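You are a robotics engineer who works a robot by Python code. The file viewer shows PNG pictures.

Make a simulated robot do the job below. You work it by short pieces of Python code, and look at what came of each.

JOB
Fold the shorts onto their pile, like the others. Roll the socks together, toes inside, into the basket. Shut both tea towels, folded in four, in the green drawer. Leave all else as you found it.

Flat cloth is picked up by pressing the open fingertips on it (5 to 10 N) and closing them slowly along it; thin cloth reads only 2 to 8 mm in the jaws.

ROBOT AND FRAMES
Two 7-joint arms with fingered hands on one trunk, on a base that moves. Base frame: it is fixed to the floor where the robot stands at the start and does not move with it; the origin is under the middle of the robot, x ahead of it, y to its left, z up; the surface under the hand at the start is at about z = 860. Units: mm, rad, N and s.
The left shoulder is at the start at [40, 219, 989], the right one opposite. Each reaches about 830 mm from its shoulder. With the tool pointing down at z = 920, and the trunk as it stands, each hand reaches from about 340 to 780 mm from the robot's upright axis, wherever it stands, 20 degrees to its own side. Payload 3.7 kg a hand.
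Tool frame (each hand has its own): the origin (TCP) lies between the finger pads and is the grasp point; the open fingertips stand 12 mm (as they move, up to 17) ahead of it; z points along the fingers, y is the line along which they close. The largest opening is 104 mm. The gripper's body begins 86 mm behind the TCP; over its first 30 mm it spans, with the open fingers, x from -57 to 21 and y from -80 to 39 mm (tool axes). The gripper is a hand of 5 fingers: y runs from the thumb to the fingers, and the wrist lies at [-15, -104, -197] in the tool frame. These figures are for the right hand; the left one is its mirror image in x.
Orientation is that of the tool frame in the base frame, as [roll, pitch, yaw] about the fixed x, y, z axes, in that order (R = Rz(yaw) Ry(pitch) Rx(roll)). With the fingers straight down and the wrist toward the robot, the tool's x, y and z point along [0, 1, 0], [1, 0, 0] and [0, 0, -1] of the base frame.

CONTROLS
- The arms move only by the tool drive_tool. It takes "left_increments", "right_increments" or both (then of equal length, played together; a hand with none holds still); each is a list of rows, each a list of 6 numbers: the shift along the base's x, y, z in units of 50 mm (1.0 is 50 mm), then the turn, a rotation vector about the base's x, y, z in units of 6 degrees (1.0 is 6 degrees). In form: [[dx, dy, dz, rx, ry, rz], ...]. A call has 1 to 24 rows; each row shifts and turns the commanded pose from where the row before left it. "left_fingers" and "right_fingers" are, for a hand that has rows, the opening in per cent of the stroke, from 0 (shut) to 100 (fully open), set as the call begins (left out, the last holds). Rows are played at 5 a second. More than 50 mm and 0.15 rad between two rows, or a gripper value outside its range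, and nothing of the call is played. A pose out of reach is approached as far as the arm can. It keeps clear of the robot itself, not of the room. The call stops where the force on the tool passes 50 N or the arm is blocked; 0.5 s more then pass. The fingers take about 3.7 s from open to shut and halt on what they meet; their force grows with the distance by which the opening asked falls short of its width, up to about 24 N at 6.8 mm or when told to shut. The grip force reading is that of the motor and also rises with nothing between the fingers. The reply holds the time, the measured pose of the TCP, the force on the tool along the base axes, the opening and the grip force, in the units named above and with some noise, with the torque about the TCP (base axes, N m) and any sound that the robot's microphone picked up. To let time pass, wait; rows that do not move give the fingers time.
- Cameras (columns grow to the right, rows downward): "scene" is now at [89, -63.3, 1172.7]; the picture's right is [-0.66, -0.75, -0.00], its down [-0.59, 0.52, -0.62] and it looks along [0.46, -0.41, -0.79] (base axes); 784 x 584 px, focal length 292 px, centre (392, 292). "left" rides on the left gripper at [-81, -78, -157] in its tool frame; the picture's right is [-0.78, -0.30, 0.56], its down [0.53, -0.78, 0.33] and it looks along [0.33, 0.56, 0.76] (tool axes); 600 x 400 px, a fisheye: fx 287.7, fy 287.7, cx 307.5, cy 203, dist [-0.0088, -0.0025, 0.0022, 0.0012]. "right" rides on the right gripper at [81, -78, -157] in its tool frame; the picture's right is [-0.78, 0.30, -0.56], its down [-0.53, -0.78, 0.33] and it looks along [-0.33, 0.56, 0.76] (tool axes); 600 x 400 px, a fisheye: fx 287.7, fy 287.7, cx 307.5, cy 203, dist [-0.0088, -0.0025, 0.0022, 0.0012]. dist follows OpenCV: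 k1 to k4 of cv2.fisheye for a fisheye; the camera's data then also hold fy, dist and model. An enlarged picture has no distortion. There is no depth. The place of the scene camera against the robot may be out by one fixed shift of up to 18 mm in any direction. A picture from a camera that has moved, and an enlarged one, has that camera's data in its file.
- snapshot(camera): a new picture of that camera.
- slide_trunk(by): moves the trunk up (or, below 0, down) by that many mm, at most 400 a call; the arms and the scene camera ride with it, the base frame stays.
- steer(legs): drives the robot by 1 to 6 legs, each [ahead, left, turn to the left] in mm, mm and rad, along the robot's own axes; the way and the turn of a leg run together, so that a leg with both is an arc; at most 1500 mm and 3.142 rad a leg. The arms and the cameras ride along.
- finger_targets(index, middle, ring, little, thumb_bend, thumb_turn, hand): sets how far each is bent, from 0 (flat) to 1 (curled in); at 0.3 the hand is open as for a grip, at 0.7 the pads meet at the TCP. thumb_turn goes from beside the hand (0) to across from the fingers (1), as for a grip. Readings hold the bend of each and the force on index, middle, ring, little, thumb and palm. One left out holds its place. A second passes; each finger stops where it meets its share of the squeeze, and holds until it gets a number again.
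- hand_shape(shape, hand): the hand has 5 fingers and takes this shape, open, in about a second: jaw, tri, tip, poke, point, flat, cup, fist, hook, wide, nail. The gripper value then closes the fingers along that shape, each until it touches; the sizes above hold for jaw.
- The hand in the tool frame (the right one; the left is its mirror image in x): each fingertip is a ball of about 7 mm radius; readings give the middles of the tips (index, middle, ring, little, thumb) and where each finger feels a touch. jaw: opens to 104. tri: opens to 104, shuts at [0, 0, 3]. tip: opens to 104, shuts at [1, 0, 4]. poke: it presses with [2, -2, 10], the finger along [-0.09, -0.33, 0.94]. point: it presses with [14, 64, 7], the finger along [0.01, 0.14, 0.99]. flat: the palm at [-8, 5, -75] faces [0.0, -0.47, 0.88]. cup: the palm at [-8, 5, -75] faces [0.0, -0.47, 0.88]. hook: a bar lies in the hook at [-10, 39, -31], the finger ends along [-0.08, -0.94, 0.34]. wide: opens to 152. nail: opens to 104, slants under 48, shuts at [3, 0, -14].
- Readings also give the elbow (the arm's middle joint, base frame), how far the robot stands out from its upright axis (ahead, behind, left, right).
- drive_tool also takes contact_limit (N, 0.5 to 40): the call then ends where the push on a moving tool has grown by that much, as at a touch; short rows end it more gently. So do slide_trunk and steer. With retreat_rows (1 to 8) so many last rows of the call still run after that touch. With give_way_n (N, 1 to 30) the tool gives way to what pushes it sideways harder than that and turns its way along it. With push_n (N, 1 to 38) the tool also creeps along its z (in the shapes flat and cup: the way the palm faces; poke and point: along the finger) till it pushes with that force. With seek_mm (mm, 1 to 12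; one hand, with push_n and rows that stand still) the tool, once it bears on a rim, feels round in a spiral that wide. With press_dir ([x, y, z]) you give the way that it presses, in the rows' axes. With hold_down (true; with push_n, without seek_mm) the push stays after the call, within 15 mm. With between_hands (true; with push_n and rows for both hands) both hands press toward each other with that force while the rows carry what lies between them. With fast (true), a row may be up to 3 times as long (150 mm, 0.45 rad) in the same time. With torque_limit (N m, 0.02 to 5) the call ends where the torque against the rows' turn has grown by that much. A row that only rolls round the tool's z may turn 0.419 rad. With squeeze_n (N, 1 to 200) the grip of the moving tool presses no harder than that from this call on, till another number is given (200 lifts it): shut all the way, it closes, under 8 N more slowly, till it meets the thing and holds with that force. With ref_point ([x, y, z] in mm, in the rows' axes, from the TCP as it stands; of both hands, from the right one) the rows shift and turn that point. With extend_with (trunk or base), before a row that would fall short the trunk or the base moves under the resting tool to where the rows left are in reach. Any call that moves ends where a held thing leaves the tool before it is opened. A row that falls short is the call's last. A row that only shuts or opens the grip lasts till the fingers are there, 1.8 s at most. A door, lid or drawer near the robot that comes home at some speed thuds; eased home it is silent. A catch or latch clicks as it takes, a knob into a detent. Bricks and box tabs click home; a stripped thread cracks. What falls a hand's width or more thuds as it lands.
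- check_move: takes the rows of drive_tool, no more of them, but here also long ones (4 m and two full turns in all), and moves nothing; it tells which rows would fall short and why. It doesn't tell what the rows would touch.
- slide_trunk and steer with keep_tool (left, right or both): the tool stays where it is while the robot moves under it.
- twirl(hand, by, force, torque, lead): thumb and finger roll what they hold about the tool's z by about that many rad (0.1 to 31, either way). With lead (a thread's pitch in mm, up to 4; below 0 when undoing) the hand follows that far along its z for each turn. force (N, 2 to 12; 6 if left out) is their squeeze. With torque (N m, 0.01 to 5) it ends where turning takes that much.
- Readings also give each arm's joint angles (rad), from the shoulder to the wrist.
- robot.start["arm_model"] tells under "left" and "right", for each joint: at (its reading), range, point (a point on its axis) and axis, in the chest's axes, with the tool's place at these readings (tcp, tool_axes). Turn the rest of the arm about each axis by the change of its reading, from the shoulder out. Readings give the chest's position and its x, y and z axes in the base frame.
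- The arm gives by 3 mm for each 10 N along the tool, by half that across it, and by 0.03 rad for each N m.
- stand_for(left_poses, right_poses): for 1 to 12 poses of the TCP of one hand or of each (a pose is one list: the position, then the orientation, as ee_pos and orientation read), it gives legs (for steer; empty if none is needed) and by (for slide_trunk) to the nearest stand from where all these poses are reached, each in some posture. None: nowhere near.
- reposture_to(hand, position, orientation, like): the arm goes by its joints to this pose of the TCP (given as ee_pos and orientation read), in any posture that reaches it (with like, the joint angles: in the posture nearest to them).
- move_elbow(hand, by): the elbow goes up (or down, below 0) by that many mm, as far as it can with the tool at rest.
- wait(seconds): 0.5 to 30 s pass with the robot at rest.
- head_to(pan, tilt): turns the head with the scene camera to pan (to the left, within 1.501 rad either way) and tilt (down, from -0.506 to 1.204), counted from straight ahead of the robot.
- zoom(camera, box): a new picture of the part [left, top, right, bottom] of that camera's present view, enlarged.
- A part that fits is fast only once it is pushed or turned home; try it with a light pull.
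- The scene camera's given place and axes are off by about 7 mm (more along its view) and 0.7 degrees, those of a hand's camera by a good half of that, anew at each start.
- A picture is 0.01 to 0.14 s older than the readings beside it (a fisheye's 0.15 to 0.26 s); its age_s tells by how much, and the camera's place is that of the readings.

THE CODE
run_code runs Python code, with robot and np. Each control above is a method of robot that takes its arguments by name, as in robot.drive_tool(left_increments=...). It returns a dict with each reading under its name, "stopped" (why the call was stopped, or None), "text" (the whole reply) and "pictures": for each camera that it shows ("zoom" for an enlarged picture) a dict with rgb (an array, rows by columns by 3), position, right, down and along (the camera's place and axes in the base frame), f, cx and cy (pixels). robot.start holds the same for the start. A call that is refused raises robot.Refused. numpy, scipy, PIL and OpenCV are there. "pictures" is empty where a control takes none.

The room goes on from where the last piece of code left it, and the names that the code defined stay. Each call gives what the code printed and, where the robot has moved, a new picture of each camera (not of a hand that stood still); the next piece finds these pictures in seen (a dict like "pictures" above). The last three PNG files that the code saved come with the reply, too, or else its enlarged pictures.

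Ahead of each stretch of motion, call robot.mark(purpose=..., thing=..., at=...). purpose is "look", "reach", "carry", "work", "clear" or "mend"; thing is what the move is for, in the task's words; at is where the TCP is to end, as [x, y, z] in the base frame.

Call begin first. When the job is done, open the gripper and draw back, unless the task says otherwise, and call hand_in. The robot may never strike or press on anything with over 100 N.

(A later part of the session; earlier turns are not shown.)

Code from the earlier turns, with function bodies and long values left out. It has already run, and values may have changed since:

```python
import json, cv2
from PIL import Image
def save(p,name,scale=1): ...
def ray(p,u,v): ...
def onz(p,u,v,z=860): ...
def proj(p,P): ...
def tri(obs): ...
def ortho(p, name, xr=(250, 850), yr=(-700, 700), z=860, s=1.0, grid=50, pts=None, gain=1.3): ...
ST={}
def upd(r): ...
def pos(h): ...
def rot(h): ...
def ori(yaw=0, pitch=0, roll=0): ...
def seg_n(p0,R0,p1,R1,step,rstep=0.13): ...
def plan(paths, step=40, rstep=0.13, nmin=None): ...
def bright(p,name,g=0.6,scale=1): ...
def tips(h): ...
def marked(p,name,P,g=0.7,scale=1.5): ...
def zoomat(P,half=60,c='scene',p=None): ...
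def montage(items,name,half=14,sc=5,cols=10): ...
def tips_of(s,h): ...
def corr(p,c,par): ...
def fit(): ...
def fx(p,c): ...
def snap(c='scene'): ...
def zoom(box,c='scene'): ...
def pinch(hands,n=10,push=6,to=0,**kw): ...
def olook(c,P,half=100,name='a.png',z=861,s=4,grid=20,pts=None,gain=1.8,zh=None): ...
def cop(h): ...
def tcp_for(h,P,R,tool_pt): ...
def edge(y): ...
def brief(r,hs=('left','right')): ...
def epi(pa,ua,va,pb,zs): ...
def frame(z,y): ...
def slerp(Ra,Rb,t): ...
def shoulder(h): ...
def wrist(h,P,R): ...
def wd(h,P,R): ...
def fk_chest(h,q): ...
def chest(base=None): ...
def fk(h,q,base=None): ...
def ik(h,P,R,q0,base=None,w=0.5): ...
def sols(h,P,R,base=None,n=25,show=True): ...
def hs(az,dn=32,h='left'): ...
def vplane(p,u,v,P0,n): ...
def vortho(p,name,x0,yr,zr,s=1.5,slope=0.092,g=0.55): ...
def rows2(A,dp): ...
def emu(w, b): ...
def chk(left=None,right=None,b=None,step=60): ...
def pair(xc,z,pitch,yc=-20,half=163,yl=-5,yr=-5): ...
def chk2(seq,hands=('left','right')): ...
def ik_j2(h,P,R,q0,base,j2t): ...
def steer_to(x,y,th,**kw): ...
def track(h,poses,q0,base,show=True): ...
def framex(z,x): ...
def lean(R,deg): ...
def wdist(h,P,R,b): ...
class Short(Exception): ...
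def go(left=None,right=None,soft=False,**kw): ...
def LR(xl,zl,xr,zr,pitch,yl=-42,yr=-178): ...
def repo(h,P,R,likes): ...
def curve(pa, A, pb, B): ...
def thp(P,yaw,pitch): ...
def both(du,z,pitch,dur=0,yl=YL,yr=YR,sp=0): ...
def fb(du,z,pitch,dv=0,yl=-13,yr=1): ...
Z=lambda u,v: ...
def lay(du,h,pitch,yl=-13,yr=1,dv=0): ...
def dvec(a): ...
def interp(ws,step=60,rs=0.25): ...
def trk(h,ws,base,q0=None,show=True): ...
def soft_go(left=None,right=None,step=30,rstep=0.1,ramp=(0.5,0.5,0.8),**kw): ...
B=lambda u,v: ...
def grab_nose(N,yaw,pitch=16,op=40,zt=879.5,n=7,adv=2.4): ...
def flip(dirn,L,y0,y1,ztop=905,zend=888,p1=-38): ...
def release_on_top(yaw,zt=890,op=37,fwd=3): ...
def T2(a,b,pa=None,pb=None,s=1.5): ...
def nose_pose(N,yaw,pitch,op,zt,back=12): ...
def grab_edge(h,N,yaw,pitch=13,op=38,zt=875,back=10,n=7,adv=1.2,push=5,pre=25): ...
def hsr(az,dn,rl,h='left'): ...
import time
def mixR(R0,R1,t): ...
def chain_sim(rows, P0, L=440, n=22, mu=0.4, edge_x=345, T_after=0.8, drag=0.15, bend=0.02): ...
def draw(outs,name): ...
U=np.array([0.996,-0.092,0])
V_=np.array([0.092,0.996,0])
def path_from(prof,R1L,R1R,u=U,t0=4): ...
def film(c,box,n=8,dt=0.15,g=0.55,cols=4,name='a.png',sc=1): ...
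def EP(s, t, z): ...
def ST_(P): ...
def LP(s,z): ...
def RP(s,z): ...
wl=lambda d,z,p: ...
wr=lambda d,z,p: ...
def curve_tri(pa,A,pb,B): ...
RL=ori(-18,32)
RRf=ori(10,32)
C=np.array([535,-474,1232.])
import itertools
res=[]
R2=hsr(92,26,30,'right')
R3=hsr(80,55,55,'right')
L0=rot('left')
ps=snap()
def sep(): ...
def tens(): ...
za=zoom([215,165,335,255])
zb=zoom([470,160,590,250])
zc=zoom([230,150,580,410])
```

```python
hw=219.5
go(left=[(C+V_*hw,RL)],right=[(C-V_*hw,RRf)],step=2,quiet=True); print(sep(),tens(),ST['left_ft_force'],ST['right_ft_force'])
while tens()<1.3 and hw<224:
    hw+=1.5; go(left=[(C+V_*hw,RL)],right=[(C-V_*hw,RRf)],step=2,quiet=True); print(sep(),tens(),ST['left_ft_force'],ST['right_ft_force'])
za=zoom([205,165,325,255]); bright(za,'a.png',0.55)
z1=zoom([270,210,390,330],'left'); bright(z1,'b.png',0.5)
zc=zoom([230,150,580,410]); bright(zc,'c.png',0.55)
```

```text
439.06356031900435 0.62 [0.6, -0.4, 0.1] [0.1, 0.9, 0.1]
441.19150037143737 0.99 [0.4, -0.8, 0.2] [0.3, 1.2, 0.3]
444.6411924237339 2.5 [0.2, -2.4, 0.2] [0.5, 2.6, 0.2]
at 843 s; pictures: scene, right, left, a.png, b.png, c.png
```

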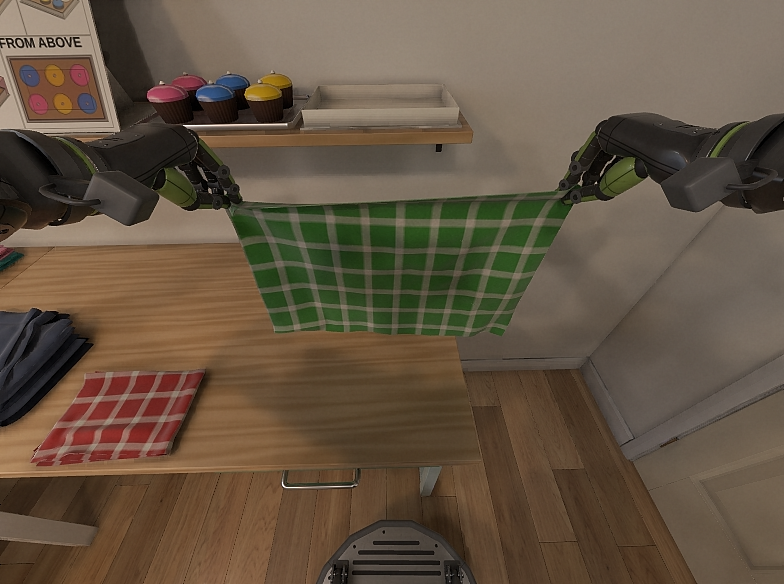

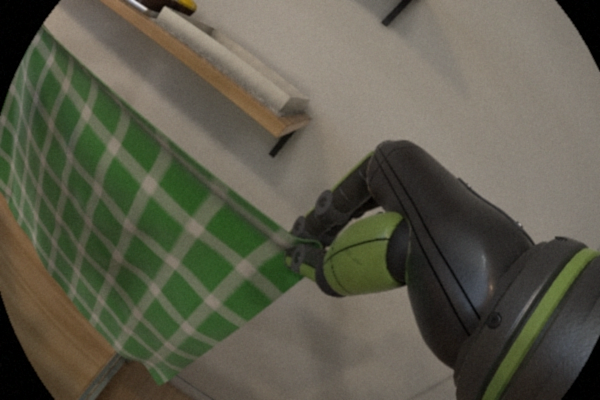

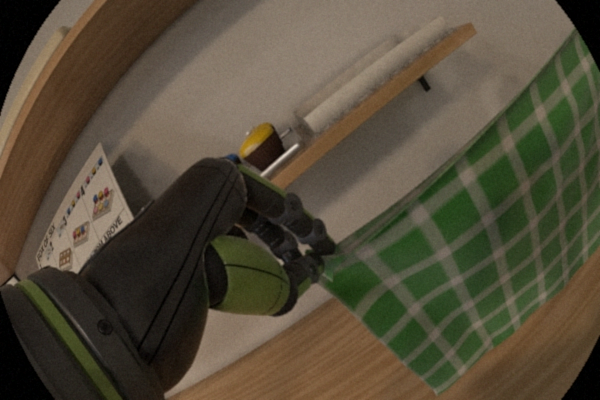

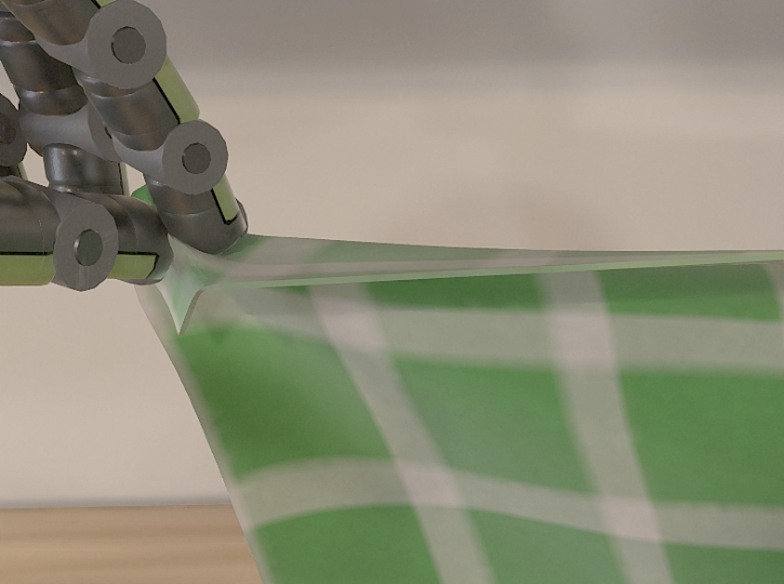

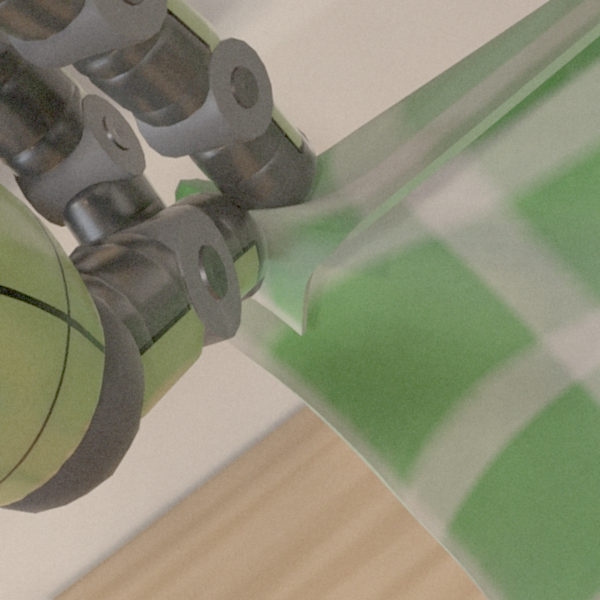

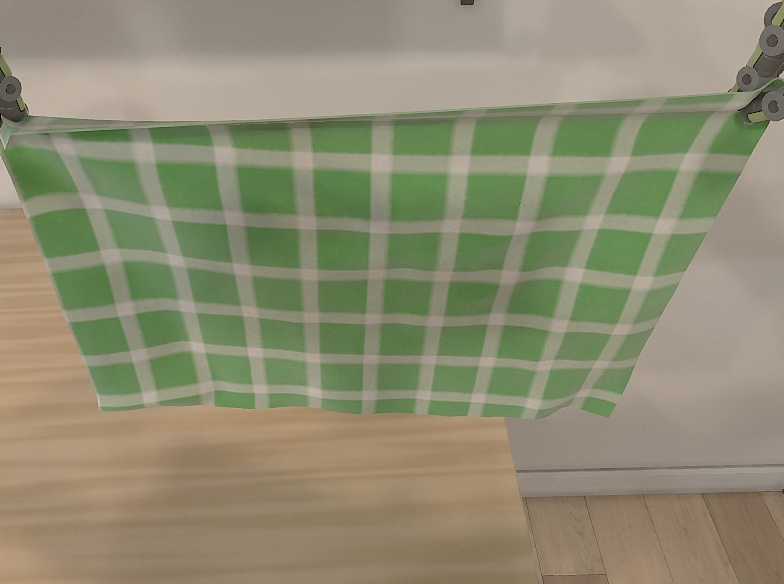

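```python
zl=zoom([300,170,530,400],'left'); bright(zl,'a.png',0.5)
zr=zoom([90,170,320,400],'right'); bright(zr,'b.png',0.5)
# scene rays onto the vertical plane of the hands
def onplane(p,u,v,s0):
    d=ray(p,u,v); o=np.array(p['position']); k=(s0-ST_(o)[0])/(d@U); return o+d*k
print(ST_(pos('left')),ST_(pos('right')))
vortho([zc][0],'c.png',535+0.092*474+2,(-730,-220),(880,1260),s=1.6)
```

```text
[ 218.2 -234.1 1231.6] [ 217.6 -678.8 1232.1]
at 843 s; pictures: a.png, b.png, c.png
```

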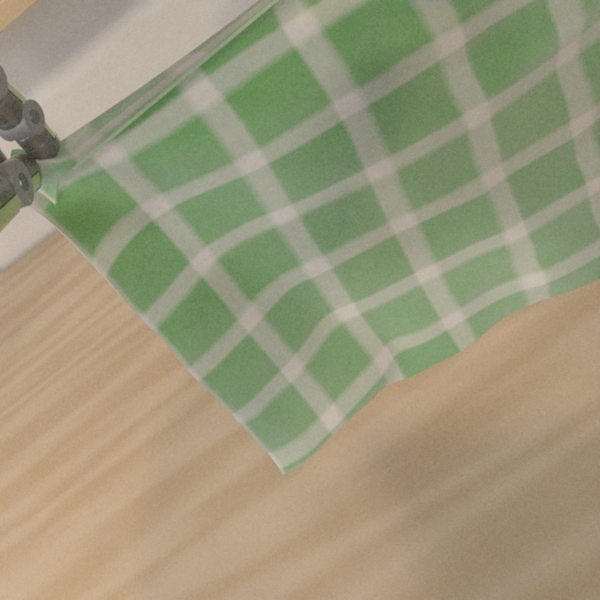

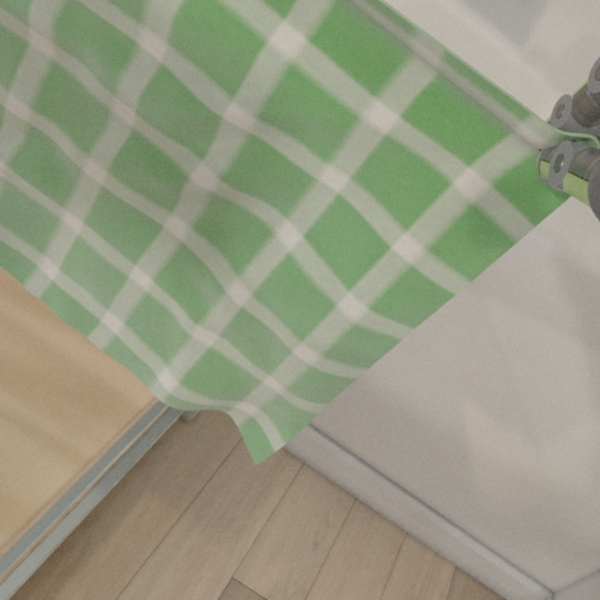

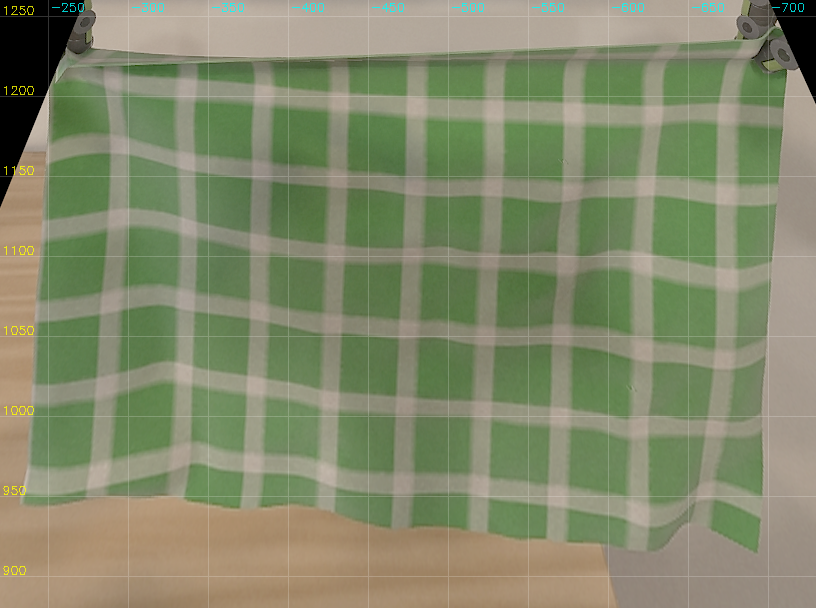

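```python
BL=tri([(zc,101,411),(zl,283,474)]); BR=tri([(zc,611,417),(zr,256,464)]); print(BL,BR,ST_(BL[0]),ST_(BR[0]))
print(np.linalg.norm(BL[0]-pos('left')),np.linalg.norm(BR[0]-pos('right')),np.linalg.norm(BL[0]-BR[0]))
print(ST_((379,-58,0)),ST_((543,-72,0)))
ortho([snap()],'a.png',xr=(270,760),yr=(-700,100),z=858,s=1.2,grid=50)
```

```text
(array([ 557.4, -233.9,  945.7]), array([0.7, 0.7])) (array([ 513.8, -693.2,  919.8]), array([0.2, 0.2])) [ 218.1 -214.8  945.7] [ 217.  -676.3  919.8]
286.5490184942184 312.31107889410515 462.091181478288
[ 24.3 -56.    0. ] [188.9 -54.9   0. ]
at 843 s; pictures: a.png
```

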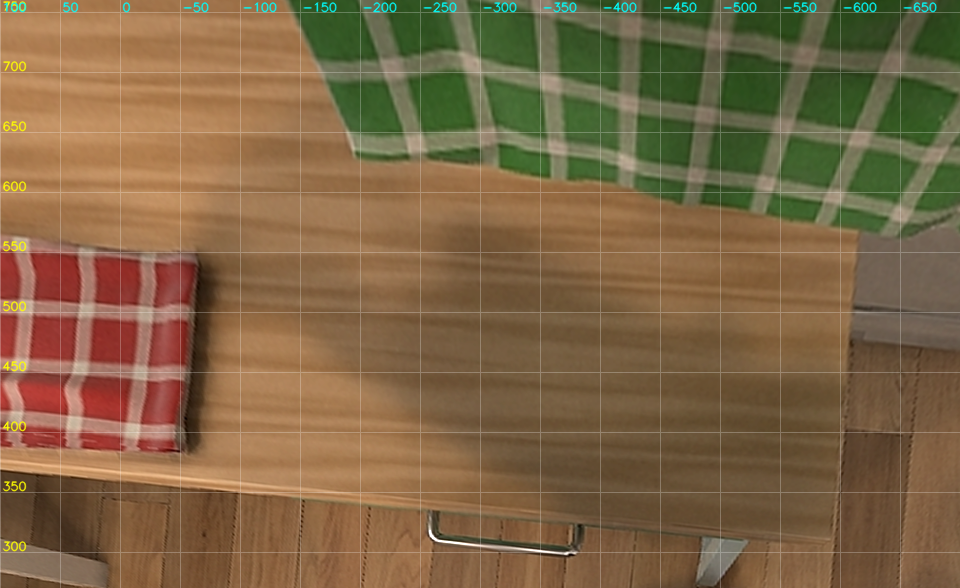

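```python
robot.mark(purpose='carry',thing='green tea towel to the table edge',at=EP(-77,-537,925).round().tolist())
steer_to(-140,-260,-0.118)
print(ST_(pos('left')),ST_(pos('right')),sep(),tens())
b=tuple(ST['robot x, y, heading'])+(ST['chest position'][2],)
def pair(s,z,pitch,ds=26,dz=0,w=442.2,tc=-316,yl=-18,yr=10):
    return (EP(s-ds,tc+w/2,z-dz),ori(yl,pitch)),(EP(s,tc-w/2,z),ori(yr,pitch))
PW=[pair(-30,1205,30,ds=5,dz=12,w=442.7),pair(-70,1130,22,ds=10,dz=20,w=442.4),pair(-80,1030,14,ds=15,dz=18,w=442.4),pair(-70,955,10,ds=22,dz=8,w=442.4),pair(-30,928,8),pair(40,924,6),pair(125,924,4)]
trk('left',[(pos('left'),rot('left'))]+[p[0] for p in PW],b); trk('right',[(pos('right'),rot('right'))]+[p[1] for p in PW],b)
chk(left=[p[0] for p in PW],right=[p[1] for p in PW])
ortho([snap()],'a.png',xr=(200,760),yr=(-700,100),z=858,s=1.2,grid=50)
```

```text
base [-139.1, -261.1, -0.117] None
[   5.4  -93.8 1232.9] [   5.6 -539.3 1232.7] 445.3636491677335 2.61
l [ 357.  -94. 1233.] [ 1.66  1.24 -1.14  2.31  1.   -1.18  0.97] err 0 marg 0.2 elb [  78.  233. 1236.]
l [ 316.  -91. 1193.] [ 1.59  1.35 -1.13  2.48  0.96 -1.18  1.06] err 0 marg 0.03 elb [  50.  247. 1226.]
l [ 272.  -87. 1110.] [ 1.02  1.35 -0.72  2.51  1.02 -1.22  0.95] err 35 marg 0.0 elb [  39.  250. 1186.]
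l [ 257.  -86. 1012.] [ 0.26  1.05 -0.23  2.51  0.76 -1.36  0.73] err 38 marg 0.0 elb [  18.  217. 1064.]
l [260. -86. 947.] [ 0.17  1.12 -0.48  2.51  0.46 -1.22  0.89] err 18 marg 0.0 elb [1.000e+00 2.280e+02 1.074e+03]
l [295. -89. 928.] [ 0.38  1.08 -0.67  2.35  0.5  -1.18  0.87] err 0 marg 0.16 elb [  31.  218. 1074.]
l [365. -96. 924.] [ 0.71  1.01 -0.92  2.09  0.63 -1.12  0.81] err 0 marg 0.29 elb [  84.  197. 1087.]
l [ 450. -104.  924.] [ 0.96  0.85 -1.06  1.72  0.78 -1.05  0.65] err 0 marg 0.6 elb [ 139.  158. 1097.]
r [ 316. -537. 1233.] [ 1.43  1.24 -0.91  2.25  1.06 -1.1   0.79] err 0 marg 0.27 elb [ -41. -788. 1215.]
r [ 281. -532. 1205.] [ 1.42  1.34 -0.95  2.38  1.07 -1.08  0.87] err 0 marg 0.13 elb [ -73. -795. 1218.]
r [ 241. -529. 1130.] [ 1.27  1.44 -0.99  2.51  1.01 -1.06  0.93] err 0 marg 0.0 elb [-103. -798. 1212.]
r [ 231. -528. 1030.] [ 0.86  1.39 -0.93  2.51  0.77 -1.03  0.96] err 3 marg 0.0 elb [ -98. -796. 1181.]
r [ 241. -529.  955.] [ 0.7   1.29 -1.    2.38  0.59 -0.98  0.95] err 0 marg 0.06 elb [ -84. -788. 1146.]
r [ 281. -532.  928.] [ 0.73  1.16 -1.02  2.2   0.63 -0.97  0.84] err 0 marg 0.31 elb [ -55. -775. 1119.]
r [ 350. -539.  924.] [ 0.87  0.98 -1.05  1.92  0.77 -0.98  0.66] err 0 marg 0.45 elb [  -4. -752. 1104.]
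r [ 435. -546.  924.] [ 1.02  0.77 -1.08  1.52  0.91 -0.97  0.43] err 0 marg 0.78 elb [  59. -713. 1102.]
None left hand would fall short: row 2, 3, 4, 5 (row 2: joint 4 at its end (1 is at the shoulder); short by 79.0 mm and 0.122 rad; another posture of the arm reaches the last pose; with extend_with the rob | right hand would fall short: row 3 (row 3: joint 4 at its end (1 is at the shoulder); short by 101.0 mm and 0.122 rad; another posture of the arm reaches the last pose; with extend_with the robot look
at 846 s; pictures: scene, right, left, a.png
```

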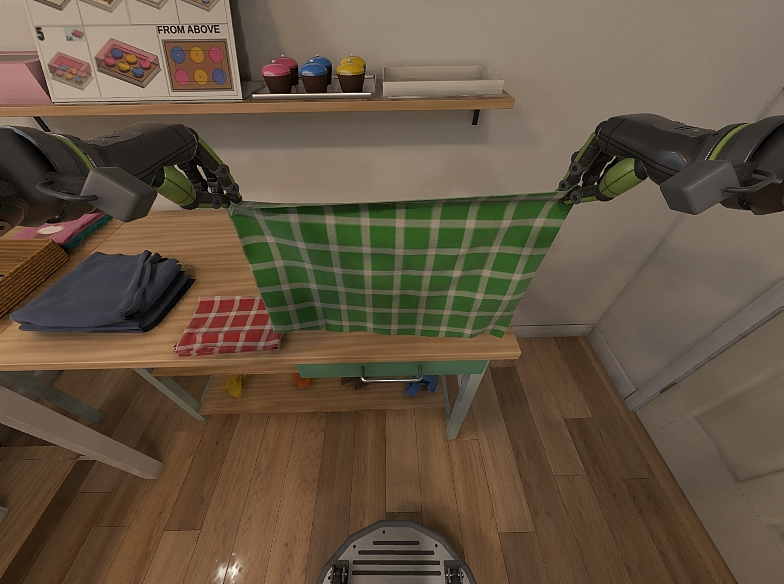

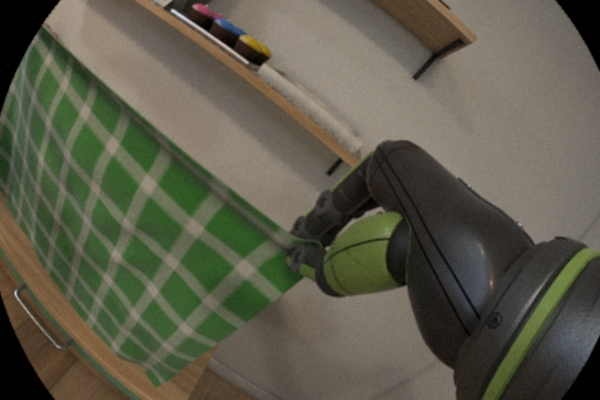

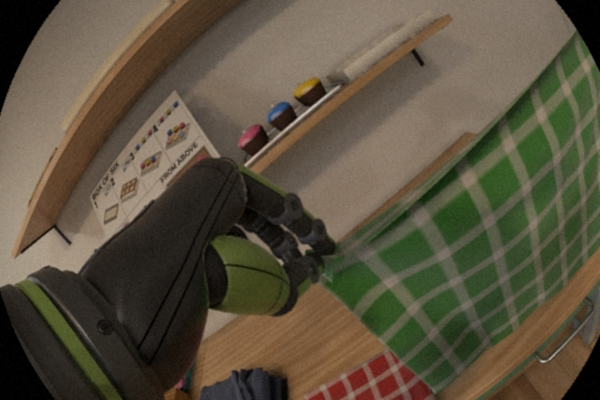

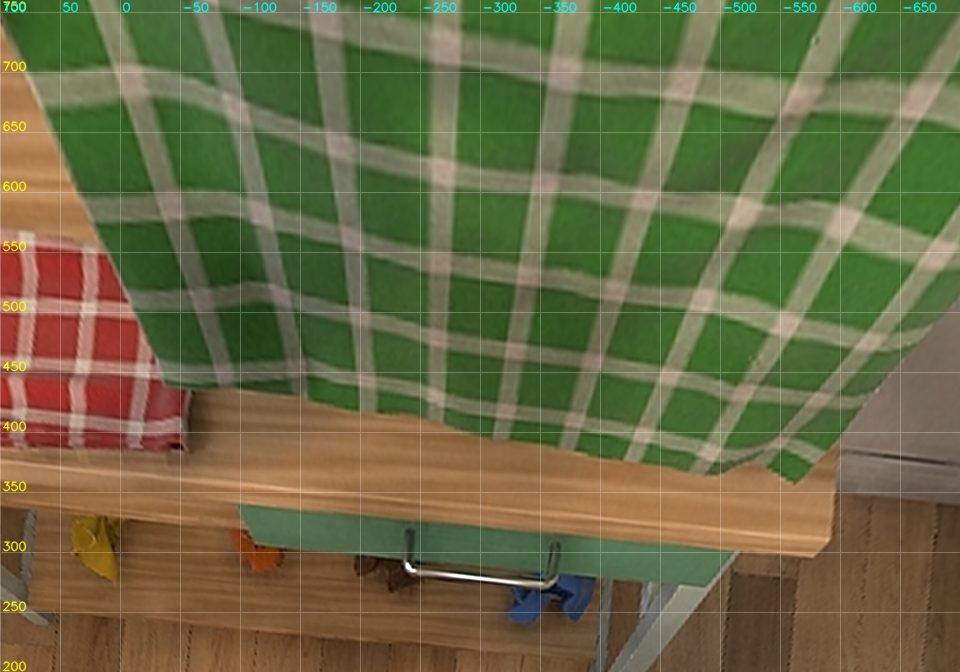

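```python
PW=[pair(-25,1215,18,ds=3,dz=8,w=442.7),pair(-60,1160,2,ds=6,dz=18,w=442.4),pair(-72,1050,-6,ds=12,dz=20,w=442.4),pair(-68,965,-5,ds=20,dz=10,w=442.4),pair(-30,930,-2),pair(40,924,0),pair(125,924,0)]
trk('left',[(pos('left'),rot('left'))]+[p[0] for p in PW],b); trk('right',[(pos('right'),rot('right'))]+[p[1] for p in PW],b)
chk(left=[p[0] for p in PW],right=[p[1] for p in PW])
```

```text
l [ 357.  -94. 1233.] [ 1.66  1.24 -1.14  2.31  1.   -1.18  0.97] err 0 marg 0.2 elb [  78.  233. 1236.]
l [ 323.  -92. 1207.] [ 1.8   1.21 -1.23  2.29  1.25 -1.34  0.93] err 0 marg 0.22 elb [  84.  228. 1252.]
l [ 286.  -88. 1142.] [ 1.85  1.2  -1.39  2.31  1.39 -1.42  0.94] err 0 marg 0.2 elb [  87.  226. 1256.]
l [ 268.  -87. 1030.] [ 1.54  1.21 -1.45  2.37  1.18 -1.34  1.  ] err 0 marg 0.14 elb [  89.  227. 1215.]
l [264. -86. 955.] [ 1.18  1.21 -1.38  2.38  0.88 -1.24  1.04] err 0 marg 0.13 elb [  80.  228. 1171.]
l [295. -89. 930.] [ 1.04  1.16 -1.31  2.27  0.76 -1.17  1.01] err 0 marg 0.24 elb [  85.  221. 1149.]
l [365. -96. 924.] [ 1.02  1.03 -1.23  2.03  0.79 -1.11  0.86] err 0 marg 0.36 elb [ 111.  197. 1129.]
l [ 450. -104.  924.] [ 1.09  0.85 -1.2   1.67  0.89 -1.06  0.65] err 0 marg 0.66 elb [ 152.  155. 1120.]
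r [ 316. -537. 1233.] [ 1.43  1.24 -0.91  2.25  1.06 -1.1   0.79] err 0 marg 0.27 elb [ -41. -788. 1215.]
r [ 286. -533. 1215.] [ 1.67  1.2  -1.09  2.2   1.31 -1.29  0.75] err 0 marg 0.31 elb [ -31. -784. 1241.]
r [ 251. -530. 1160.] [ 1.82  1.19 -1.33  2.2   1.46 -1.39  0.76] err 0 marg 0.31 elb [ -28. -781. 1257.]
r [ 239. -528. 1050.] [ 1.57  1.2  -1.42  2.26  1.28 -1.3   0.81] err 0 marg 0.25 elb [ -25. -783. 1221.]
r [ 243. -529.  965.] [ 1.21  1.19 -1.35  2.25  1.   -1.17  0.84] err 0 marg 0.24 elb [ -31. -782. 1175.]
r [ 281. -532.  930.] [ 1.06  1.12 -1.28  2.12  0.87 -1.07  0.8 ] err 0 marg 0.4 elb [ -19. -772. 1148.]
r [ 350. -539.  924.] [ 1.04  0.97 -1.2   1.86  0.9  -1.04  0.65] err 0 marg 0.52 elb [  17. -750. 1126.]
r [ 435. -546.  924.] [ 1.11  0.75 -1.16  1.47  0.99 -1.01  0.42] err 0 marg 0.84 elb [  72. -709. 1117.]
None every row is in reach
at 849 s; pictures: scene
```

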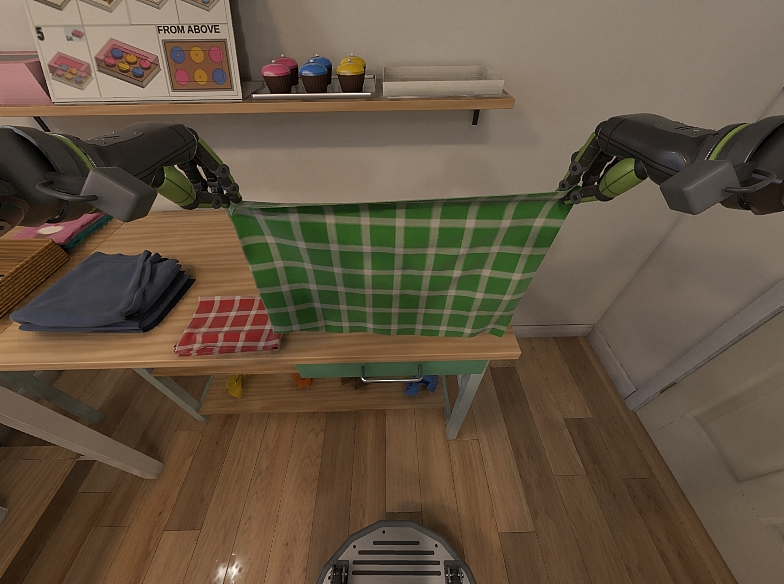

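```python
PW=[pair(-15,1230,26,ds=1,dz=3,w=442.7),pair(-55,1215,12,ds=3,dz=10,w=442.6),pair(-78,1180,0,ds=4,dz=18,w=442.4),pair(-80,1110,-6,ds=6,dz=22,w=442.4),pair(-72,1020,-6,ds=14,dz=18,w=442.4)]
go(left=[p[0] for p in PW],right=[p[1] for p in PW],step=20,rstep=0.08); print(sep(),tens())
```

```text
t 853.1 stopped: None
  left [266.8, -87.4, 1001.9] y [ 0.95 -0.31 -0.1 ] z [-0.1   0.03 -0.99] F [-0.2, -1.8, -0.7] w 0.0 gf 24.0 ff [0.0, 0.0, 0.0, 0.0, 0.1, 0.0] elb [86.0, 227.1, 1196.9]
  right [240.1, -529.3, 1018.1] y [ 0.98  0.17 -0.11] z [-0.11 -0.01 -0.99] F [0.1, 2.7, 0.2] w 0.0 gf 23.8 ff [0.0, 0.0, 0.0, 0.1, 0.0, 0.1] elb [-23.9, -782.2, 1173.0]
  >> stops so far: 4, the hardest at 55 N
443.0021896108415 2.25
at 853 s; pictures: scene, right, left
```

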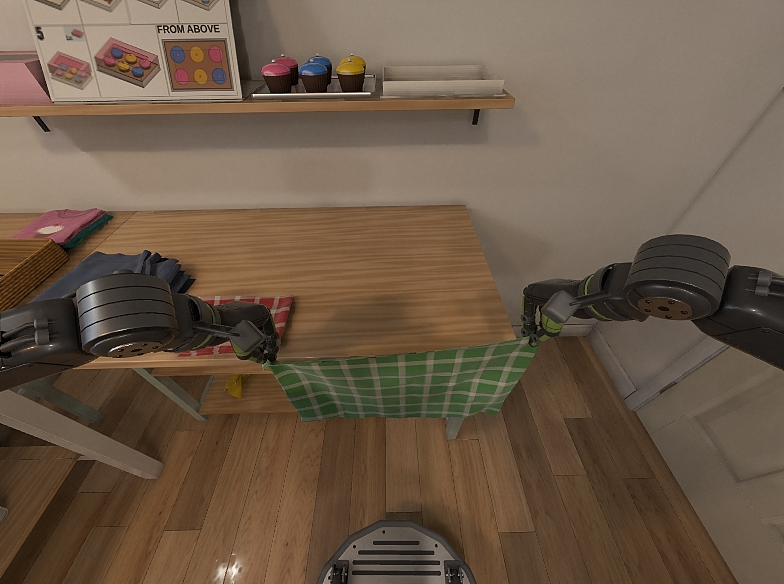

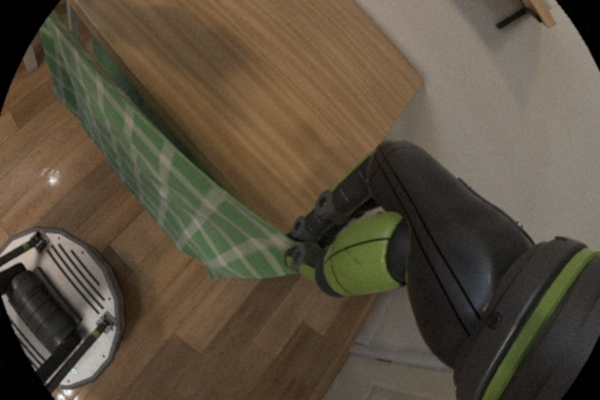

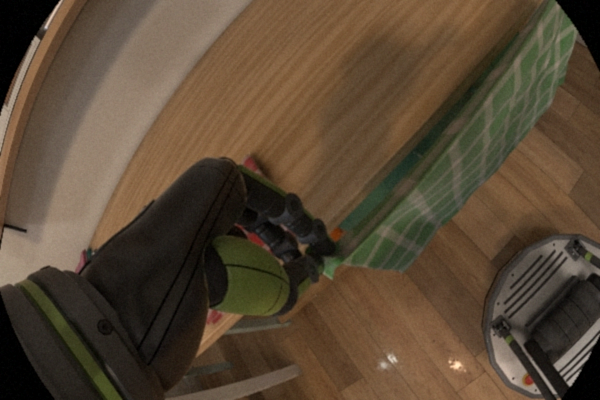

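```python
robot.mark(purpose='work',thing='lay the green tea towel flat',at=EP(305,-537,924).round().tolist())
PW=[pair(-62,965,-5,ds=20,dz=10,w=441.6),pair(-28,932,-2,w=441.2),pair(40,924,0,w=441.2),pair(130,924,0,w=441.2)]
go(left=[p[0] for p in PW],right=[p[1] for p in PW],step=16,rstep=0.08); print(sep(),tens())
zc=zoom([240,240,560,480]); bright(zc,'c.png',0.55)
```

```text
t 857.4 stopped: None
  left [453.5, -104.7, 924.4] y [ 0.95 -0.31 -0.  ] z [-0.  0. -1.] F [0.1, -1.2, -0.5] w 0.0 gf 23.9 ff [0.1, 0.1, 0.1, 0.1, 0.0, 0.0] elb [161.9, 159.0, 1161.0]
  right [439.5, -546.9, 925.0] y [0.99 0.17 0.  ] z [ 0.   -0.01 -1.  ] F [-0.5, 2.1, 0.4] w 0.0 gf 23.7 ff [0.1, 0.0, 0.0, 0.0, 0.0, 0.0] elb [75.2, -712.1, 1120.0]
  >> stops so far: 4, the hardest at 55 N
442.42197052135646 1.62
at 858 s; pictures: scene, right, left, c.png
```

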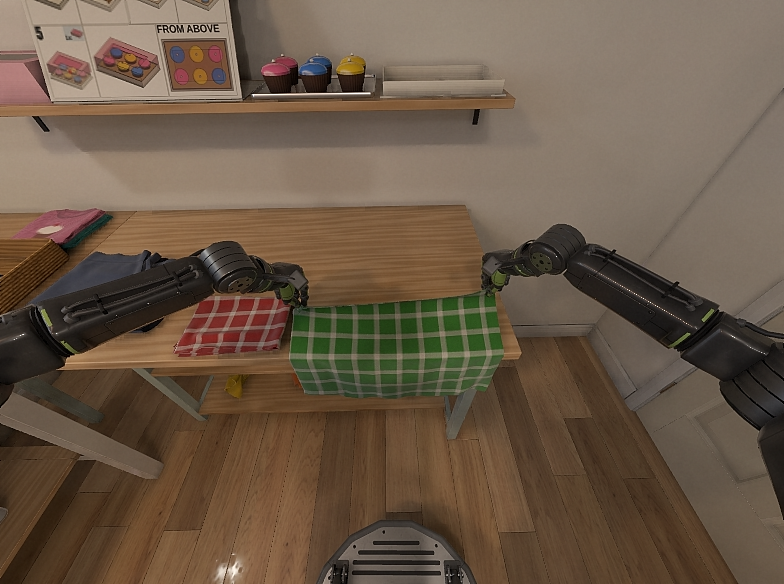

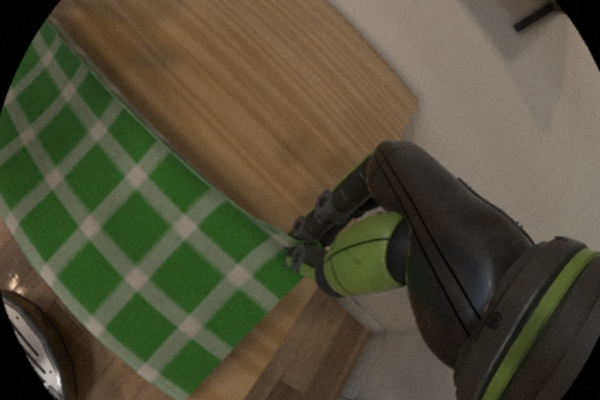

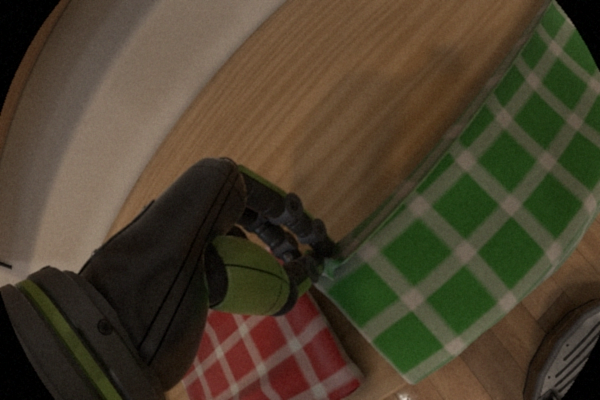

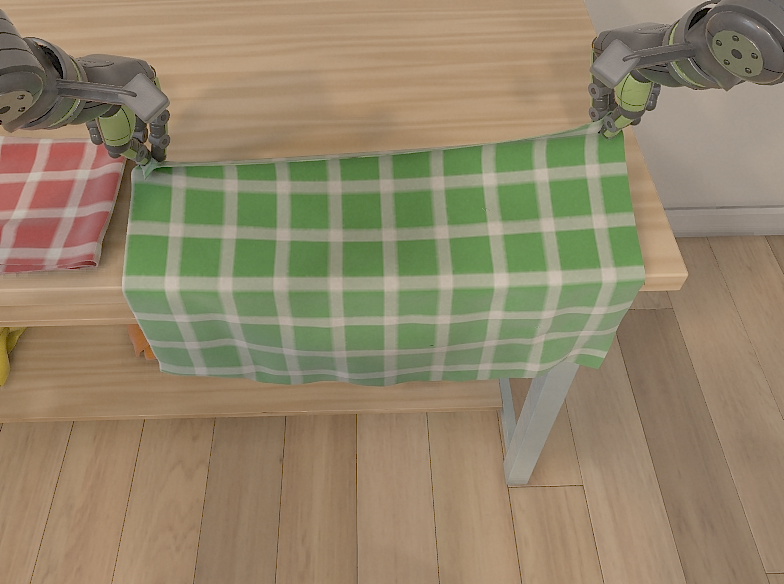

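```python
bx,by,bh=ST['robot x, y, heading']
steer_to(bx+U[0]*118,by+U[1]*118,bh)
print(ST_(pos('left')),ST_(pos('right')),sep(),tens())
PW=[pair(300,920,-2,w=441.2)]
go(left=[p[0] for p in PW],right=[p[1] for p in PW],step=12,rstep=0.08); print(sep(),tens())
ps=snap(); zc=zoom([220,230,600,513]); bright(zc,'c.png',0.55)
def stortho(ps_,name,sr=(-40,380),tr=(-620,-20),z=859,s=1.6,grid=50,g=0.6,pts=None):
    ss=np.arange(sr[1],sr[0],-1/s); ts=np.arange(tr[1],tr[0],-1/s); T,S=np.meshgrid(ts,ss)
    P=np.array([360,0,z])+S.ravel()[:,None]*U+T.ravel()[:,None]*V_
    out=np.zeros(S.shape+(3,),np.uint8)
    for q in ps_:
        uv=np.nan_to_num(proj(q,P),nan=-99).astype(np.float32); Uu=uv[:,0].reshape(S.shape); Vv=uv[:,1].reshape(S.shape)
        im=cv2.remap(q['rgb'],Uu,Vv,cv2.INTER_CUBIC); m=(Uu>=0)&(Vv>=0)&(Uu<q['rgb'].shape[1]-1)&(Vv<q['rgb'].shape[0]-1); out[m]=im[m]
    out=(255*(out/255.)**g).astype(np.uint8); ov=out.copy()
    for a in range(int(np.ceil(sr[0]/grid)*grid),int(sr[1])+1,grid): cv2.line(ov,(0,int((sr[1]-a)*s)),(out.shape[1],int((sr[1]-a)*s)),(255,255,255),1)
    for a in range(int(np.ceil(tr[0]/grid)*grid),int(tr[1])+1,grid): cv2.line(ov,(int((tr[1]-a)*s),0),(int((tr[1]-a)*s),out.shape[0]),(255,255,255),1)
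    out=cv2.addWeighted(ov,0.25,out,0.75,0)
    for a in range(int(np.ceil(sr[0]/grid)*grid),int(sr[1])+1,grid): cv2.putText(out,str(a),(2,int((sr[1]-a)*s)-2),0,0.4,(255,255,0),1,cv2.LINE_AA)
    for a in range(int(np.ceil(tr[0]/grid)*grid),int(tr[1])+1,grid): cv2.putText(out,str(a),(int((tr[1]-a)*s)+2,11),0,0.4,(0,255,255),1,cv2.LINE_AA)
    if pts is not None:
        for q in pts: q=ST_(q); cv2.circle(out,(int((tr[1]-q[1])*s),int((sr[1]-q[0])*s)),4,(255,0,0),1)
    Image.fromarray(out).save(name)
stortho([ps,zc],'a.png',pts=[pos('left'),pos('right')])
```

```text
base [-22.9, -274.7, -0.111] None
[221.2 -96.  923.9] [ 248.2 -537.2  924.3] 441.9125931674725 1.43
t 862.6 stopped: None
  left [623.2, -121.1, 920.6] y [ 0.95 -0.31 -0.03] z [-0.03  0.01 -1.  ] F [0.2, -1.1, -0.5] w 0.0 gf 24.5 ff [0.0, 0.0, 0.0, 0.0, 0.1, 0.0] elb [306.9, 111.0, 1157.9]
  right [609.7, -562.8, 919.3] y [ 0.98  0.17 -0.03] z [-0.03 -0.01 -1.  ] F [-0.2, 2.0, 0.3] w 0.0 gf 24.2 ff [0.0, 0.0, 0.0, 0.0, 0.0, 0.0] elb [231.1, -683.0, 1122.1]
  >> stops so far: 4, the hardest at 55 N
441.90816919355535 1.53
at 863 s; pictures: scene, right, left, c.png, a.png
```

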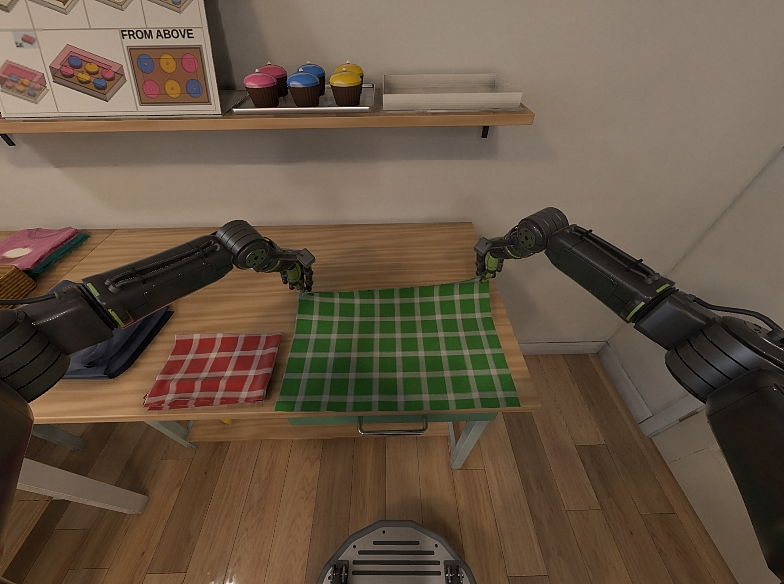

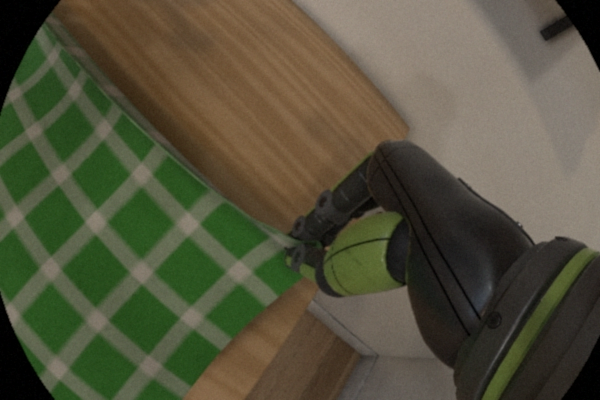

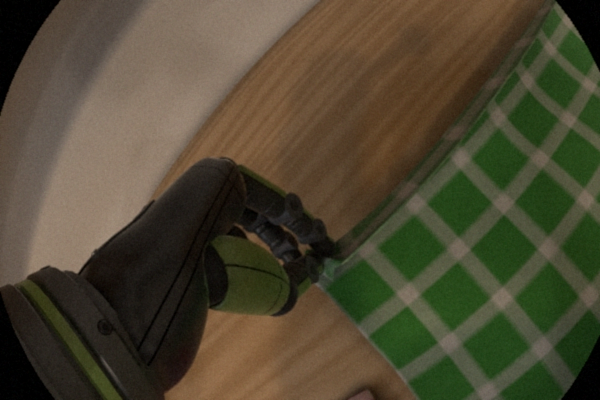

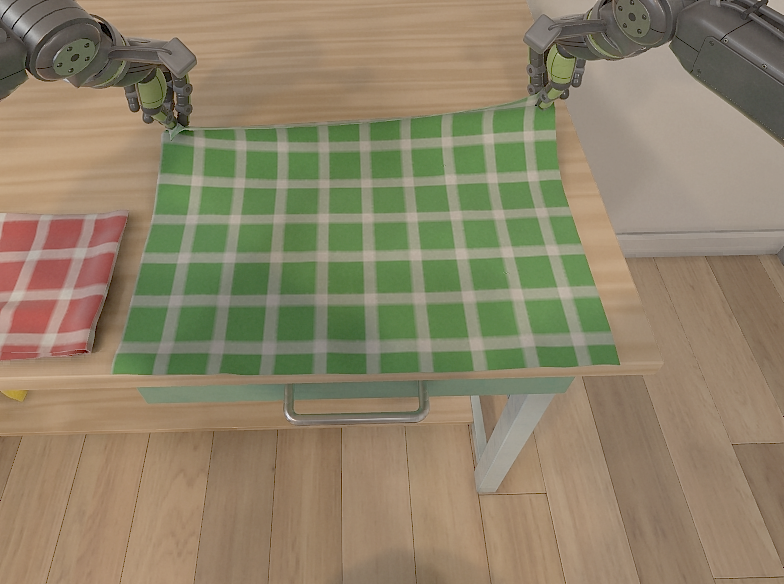

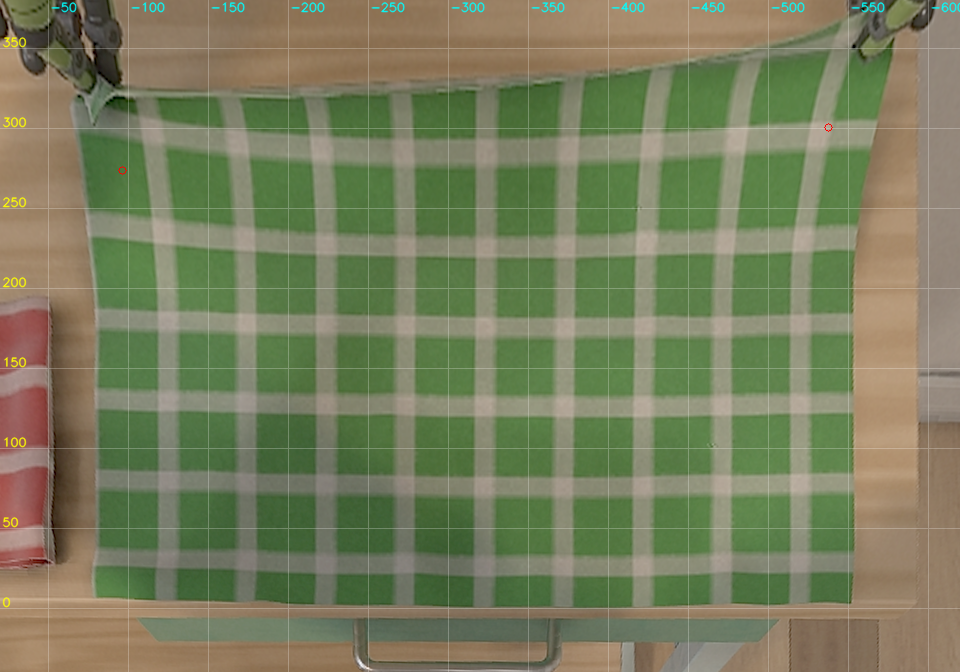

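```python
s0=18.0
def pr2(dr,zr,dl,zl,pr_,pl_,tot=441.8,tc=-316):
    w=np.sqrt(tot**2-(dr-dl)**2-(zr-zl)**2)
    return (EP(s0+dl,tc+w/2,zl),ori(-18,pl_)),(EP(s0+dr,tc-w/2,zr),ori(10,pr_))
b=tuple(ST['robot x, y, heading'])+(ST['chest position'][2],)
PW0=[pr2(296,918,268,918,-2,-2)]
PW=[pr2(240,945,222,938,4,0),pr2(183,970,176,953,12,3),pr2(130,972,136,951,22,6),pr2(82,946,98,930,32,9),pr2(48,915,70,906,40,12),pr2(27,890,53,886,44,14)]
trk('left',[(pos('left'),rot('left'))]+[p[0] for p in PW0+PW],b); trk('right',[(pos('right'),rot('right'))]+[p[1] for p in PW0+PW],b)
robot.mark(purpose='work',thing='fold the green tea towel in half',at=PW[-1][1][0].round().tolist())
go(left=[p[0] for p in PW0],right=[p[1] for p in PW0],step=7,quiet=True)
go(left=[p[0] for p in PW],right=[p[1] for p in PW],step=15,rstep=0.07); print(sep(),tens())
ps=snap(); zc=zoom([220,260,600,543]); bright(zc,'c.png',0.55)
stortho([ps,zc],'a.png',sr=(-40,260),z=862,pts=[pos('left'),pos('right')])
```

```text
l [ 623. -121.  921.] [ 1.23  0.7  -1.32  1.34  1.03 -0.98  0.49] err 0 marg 1.03 elb [ 302.  103. 1136.]
l [ 636. -121.  918.] [ 1.19  0.65 -1.24  1.26  1.02 -1.    0.43] err 0 marg 1.0 elb [ 306.   90. 1125.]
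l [ 590. -117.  938.] [ 1.15  0.8  -1.21  1.56  0.94 -1.06  0.58] err 0 marg 0.95 elb [ 281.  129. 1127.]
l [ 544. -113.  953.] [ 1.1   0.93 -1.19  1.82  0.86 -1.08  0.73] err 0 marg 0.69 elb [ 252.  162. 1131.]
l [ 505. -109.  951.] [ 1.01  1.03 -1.17  2.02  0.75 -1.07  0.85] err 0 marg 0.49 elb [ 224.  185. 1129.]
l [ 467. -106.  930.] [ 0.85  1.11 -1.13  2.17  0.56 -1.03  0.97] err 0 marg 0.35 elb [ 194.  202. 1119.]
l [ 439. -103.  906.] [ 0.65  1.15 -1.07  2.25  0.35 -0.97  1.07] err 0 marg 0.27 elb [ 167.  211. 1107.]
l [ 422. -102.  886.] [ 0.49  1.16 -1.02  2.27  0.19 -0.93  1.13] err 0 marg 0.24 elb [ 148.  215. 1096.]
r [ 610. -563.  919.] [ 1.18  0.56 -1.15  1.1   1.06 -0.99  0.21] err 0 marg 0.97 elb [ 234. -677. 1120.]
r [ 623. -563.  918.] [ 1.19  0.51 -1.12  0.99  1.07 -0.99  0.14] err 0 marg 0.91 elb [ 244. -662. 1120.]
r [ 568. -558.  945.] [ 1.09  0.75 -1.1   1.47  0.95 -0.99  0.41] err 0 marg 1.01 elb [ 190. -721. 1115.]
r [ 511. -553.  970.] [ 0.97  0.95 -1.04  1.85  0.79 -0.94  0.63] err 0 marg 0.66 elb [ 133. -761. 1116.]
r [ 458. -548.  972.] [ 0.71  1.12 -0.93  2.13  0.48 -0.81  0.88] err 0 marg 0.39 elb [  70. -784. 1111.]
r [ 410. -544.  946.] [ 0.23  1.18 -0.7   2.26 -0.08 -0.66  1.21] err 0 marg 0.25 elb [   5. -786. 1093.]
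r [ 376. -541.  915.] [-0.22  1.06 -0.45  2.24 -0.62 -0.51  1.47] err 0 marg 0.27 elb [ -55. -764. 1056.]
r [ 355. -539.  890.] [-0.45  0.83 -0.25  2.18 -0.89 -0.31  1.51] err 0 marg 0.33 elb [-111. -715. 1014.]
t 870.5 stopped: None
  left [421.9, -101.4, 886.6] y [ 0.93 -0.29  0.24] z [ 0.22 -0.07 -0.97] F [0.2, -0.4, 0.2] w 0.0 gf 24.4 ff [0.0, 0.0, 0.1, 0.0, 0.1, 0.0] elb [181.0, 218.1, 1143.0]
  right [355.4, -537.7, 890.2] y [0.71 0.13 0.69] z [ 0.68  0.12 -0.72] F [0.1, 0.8, 0.3] w 0.0 gf 23.8 ff [0.1, 0.0, 0.0, 0.1, 0.0, 0.0] elb [-35.0, -780.9, 1086.0]
  >> stops so far: 4, the hardest at 55 N
441.3534864482211 0.59
at 871 s; pictures: scene, right, left, c.png, a.png
```

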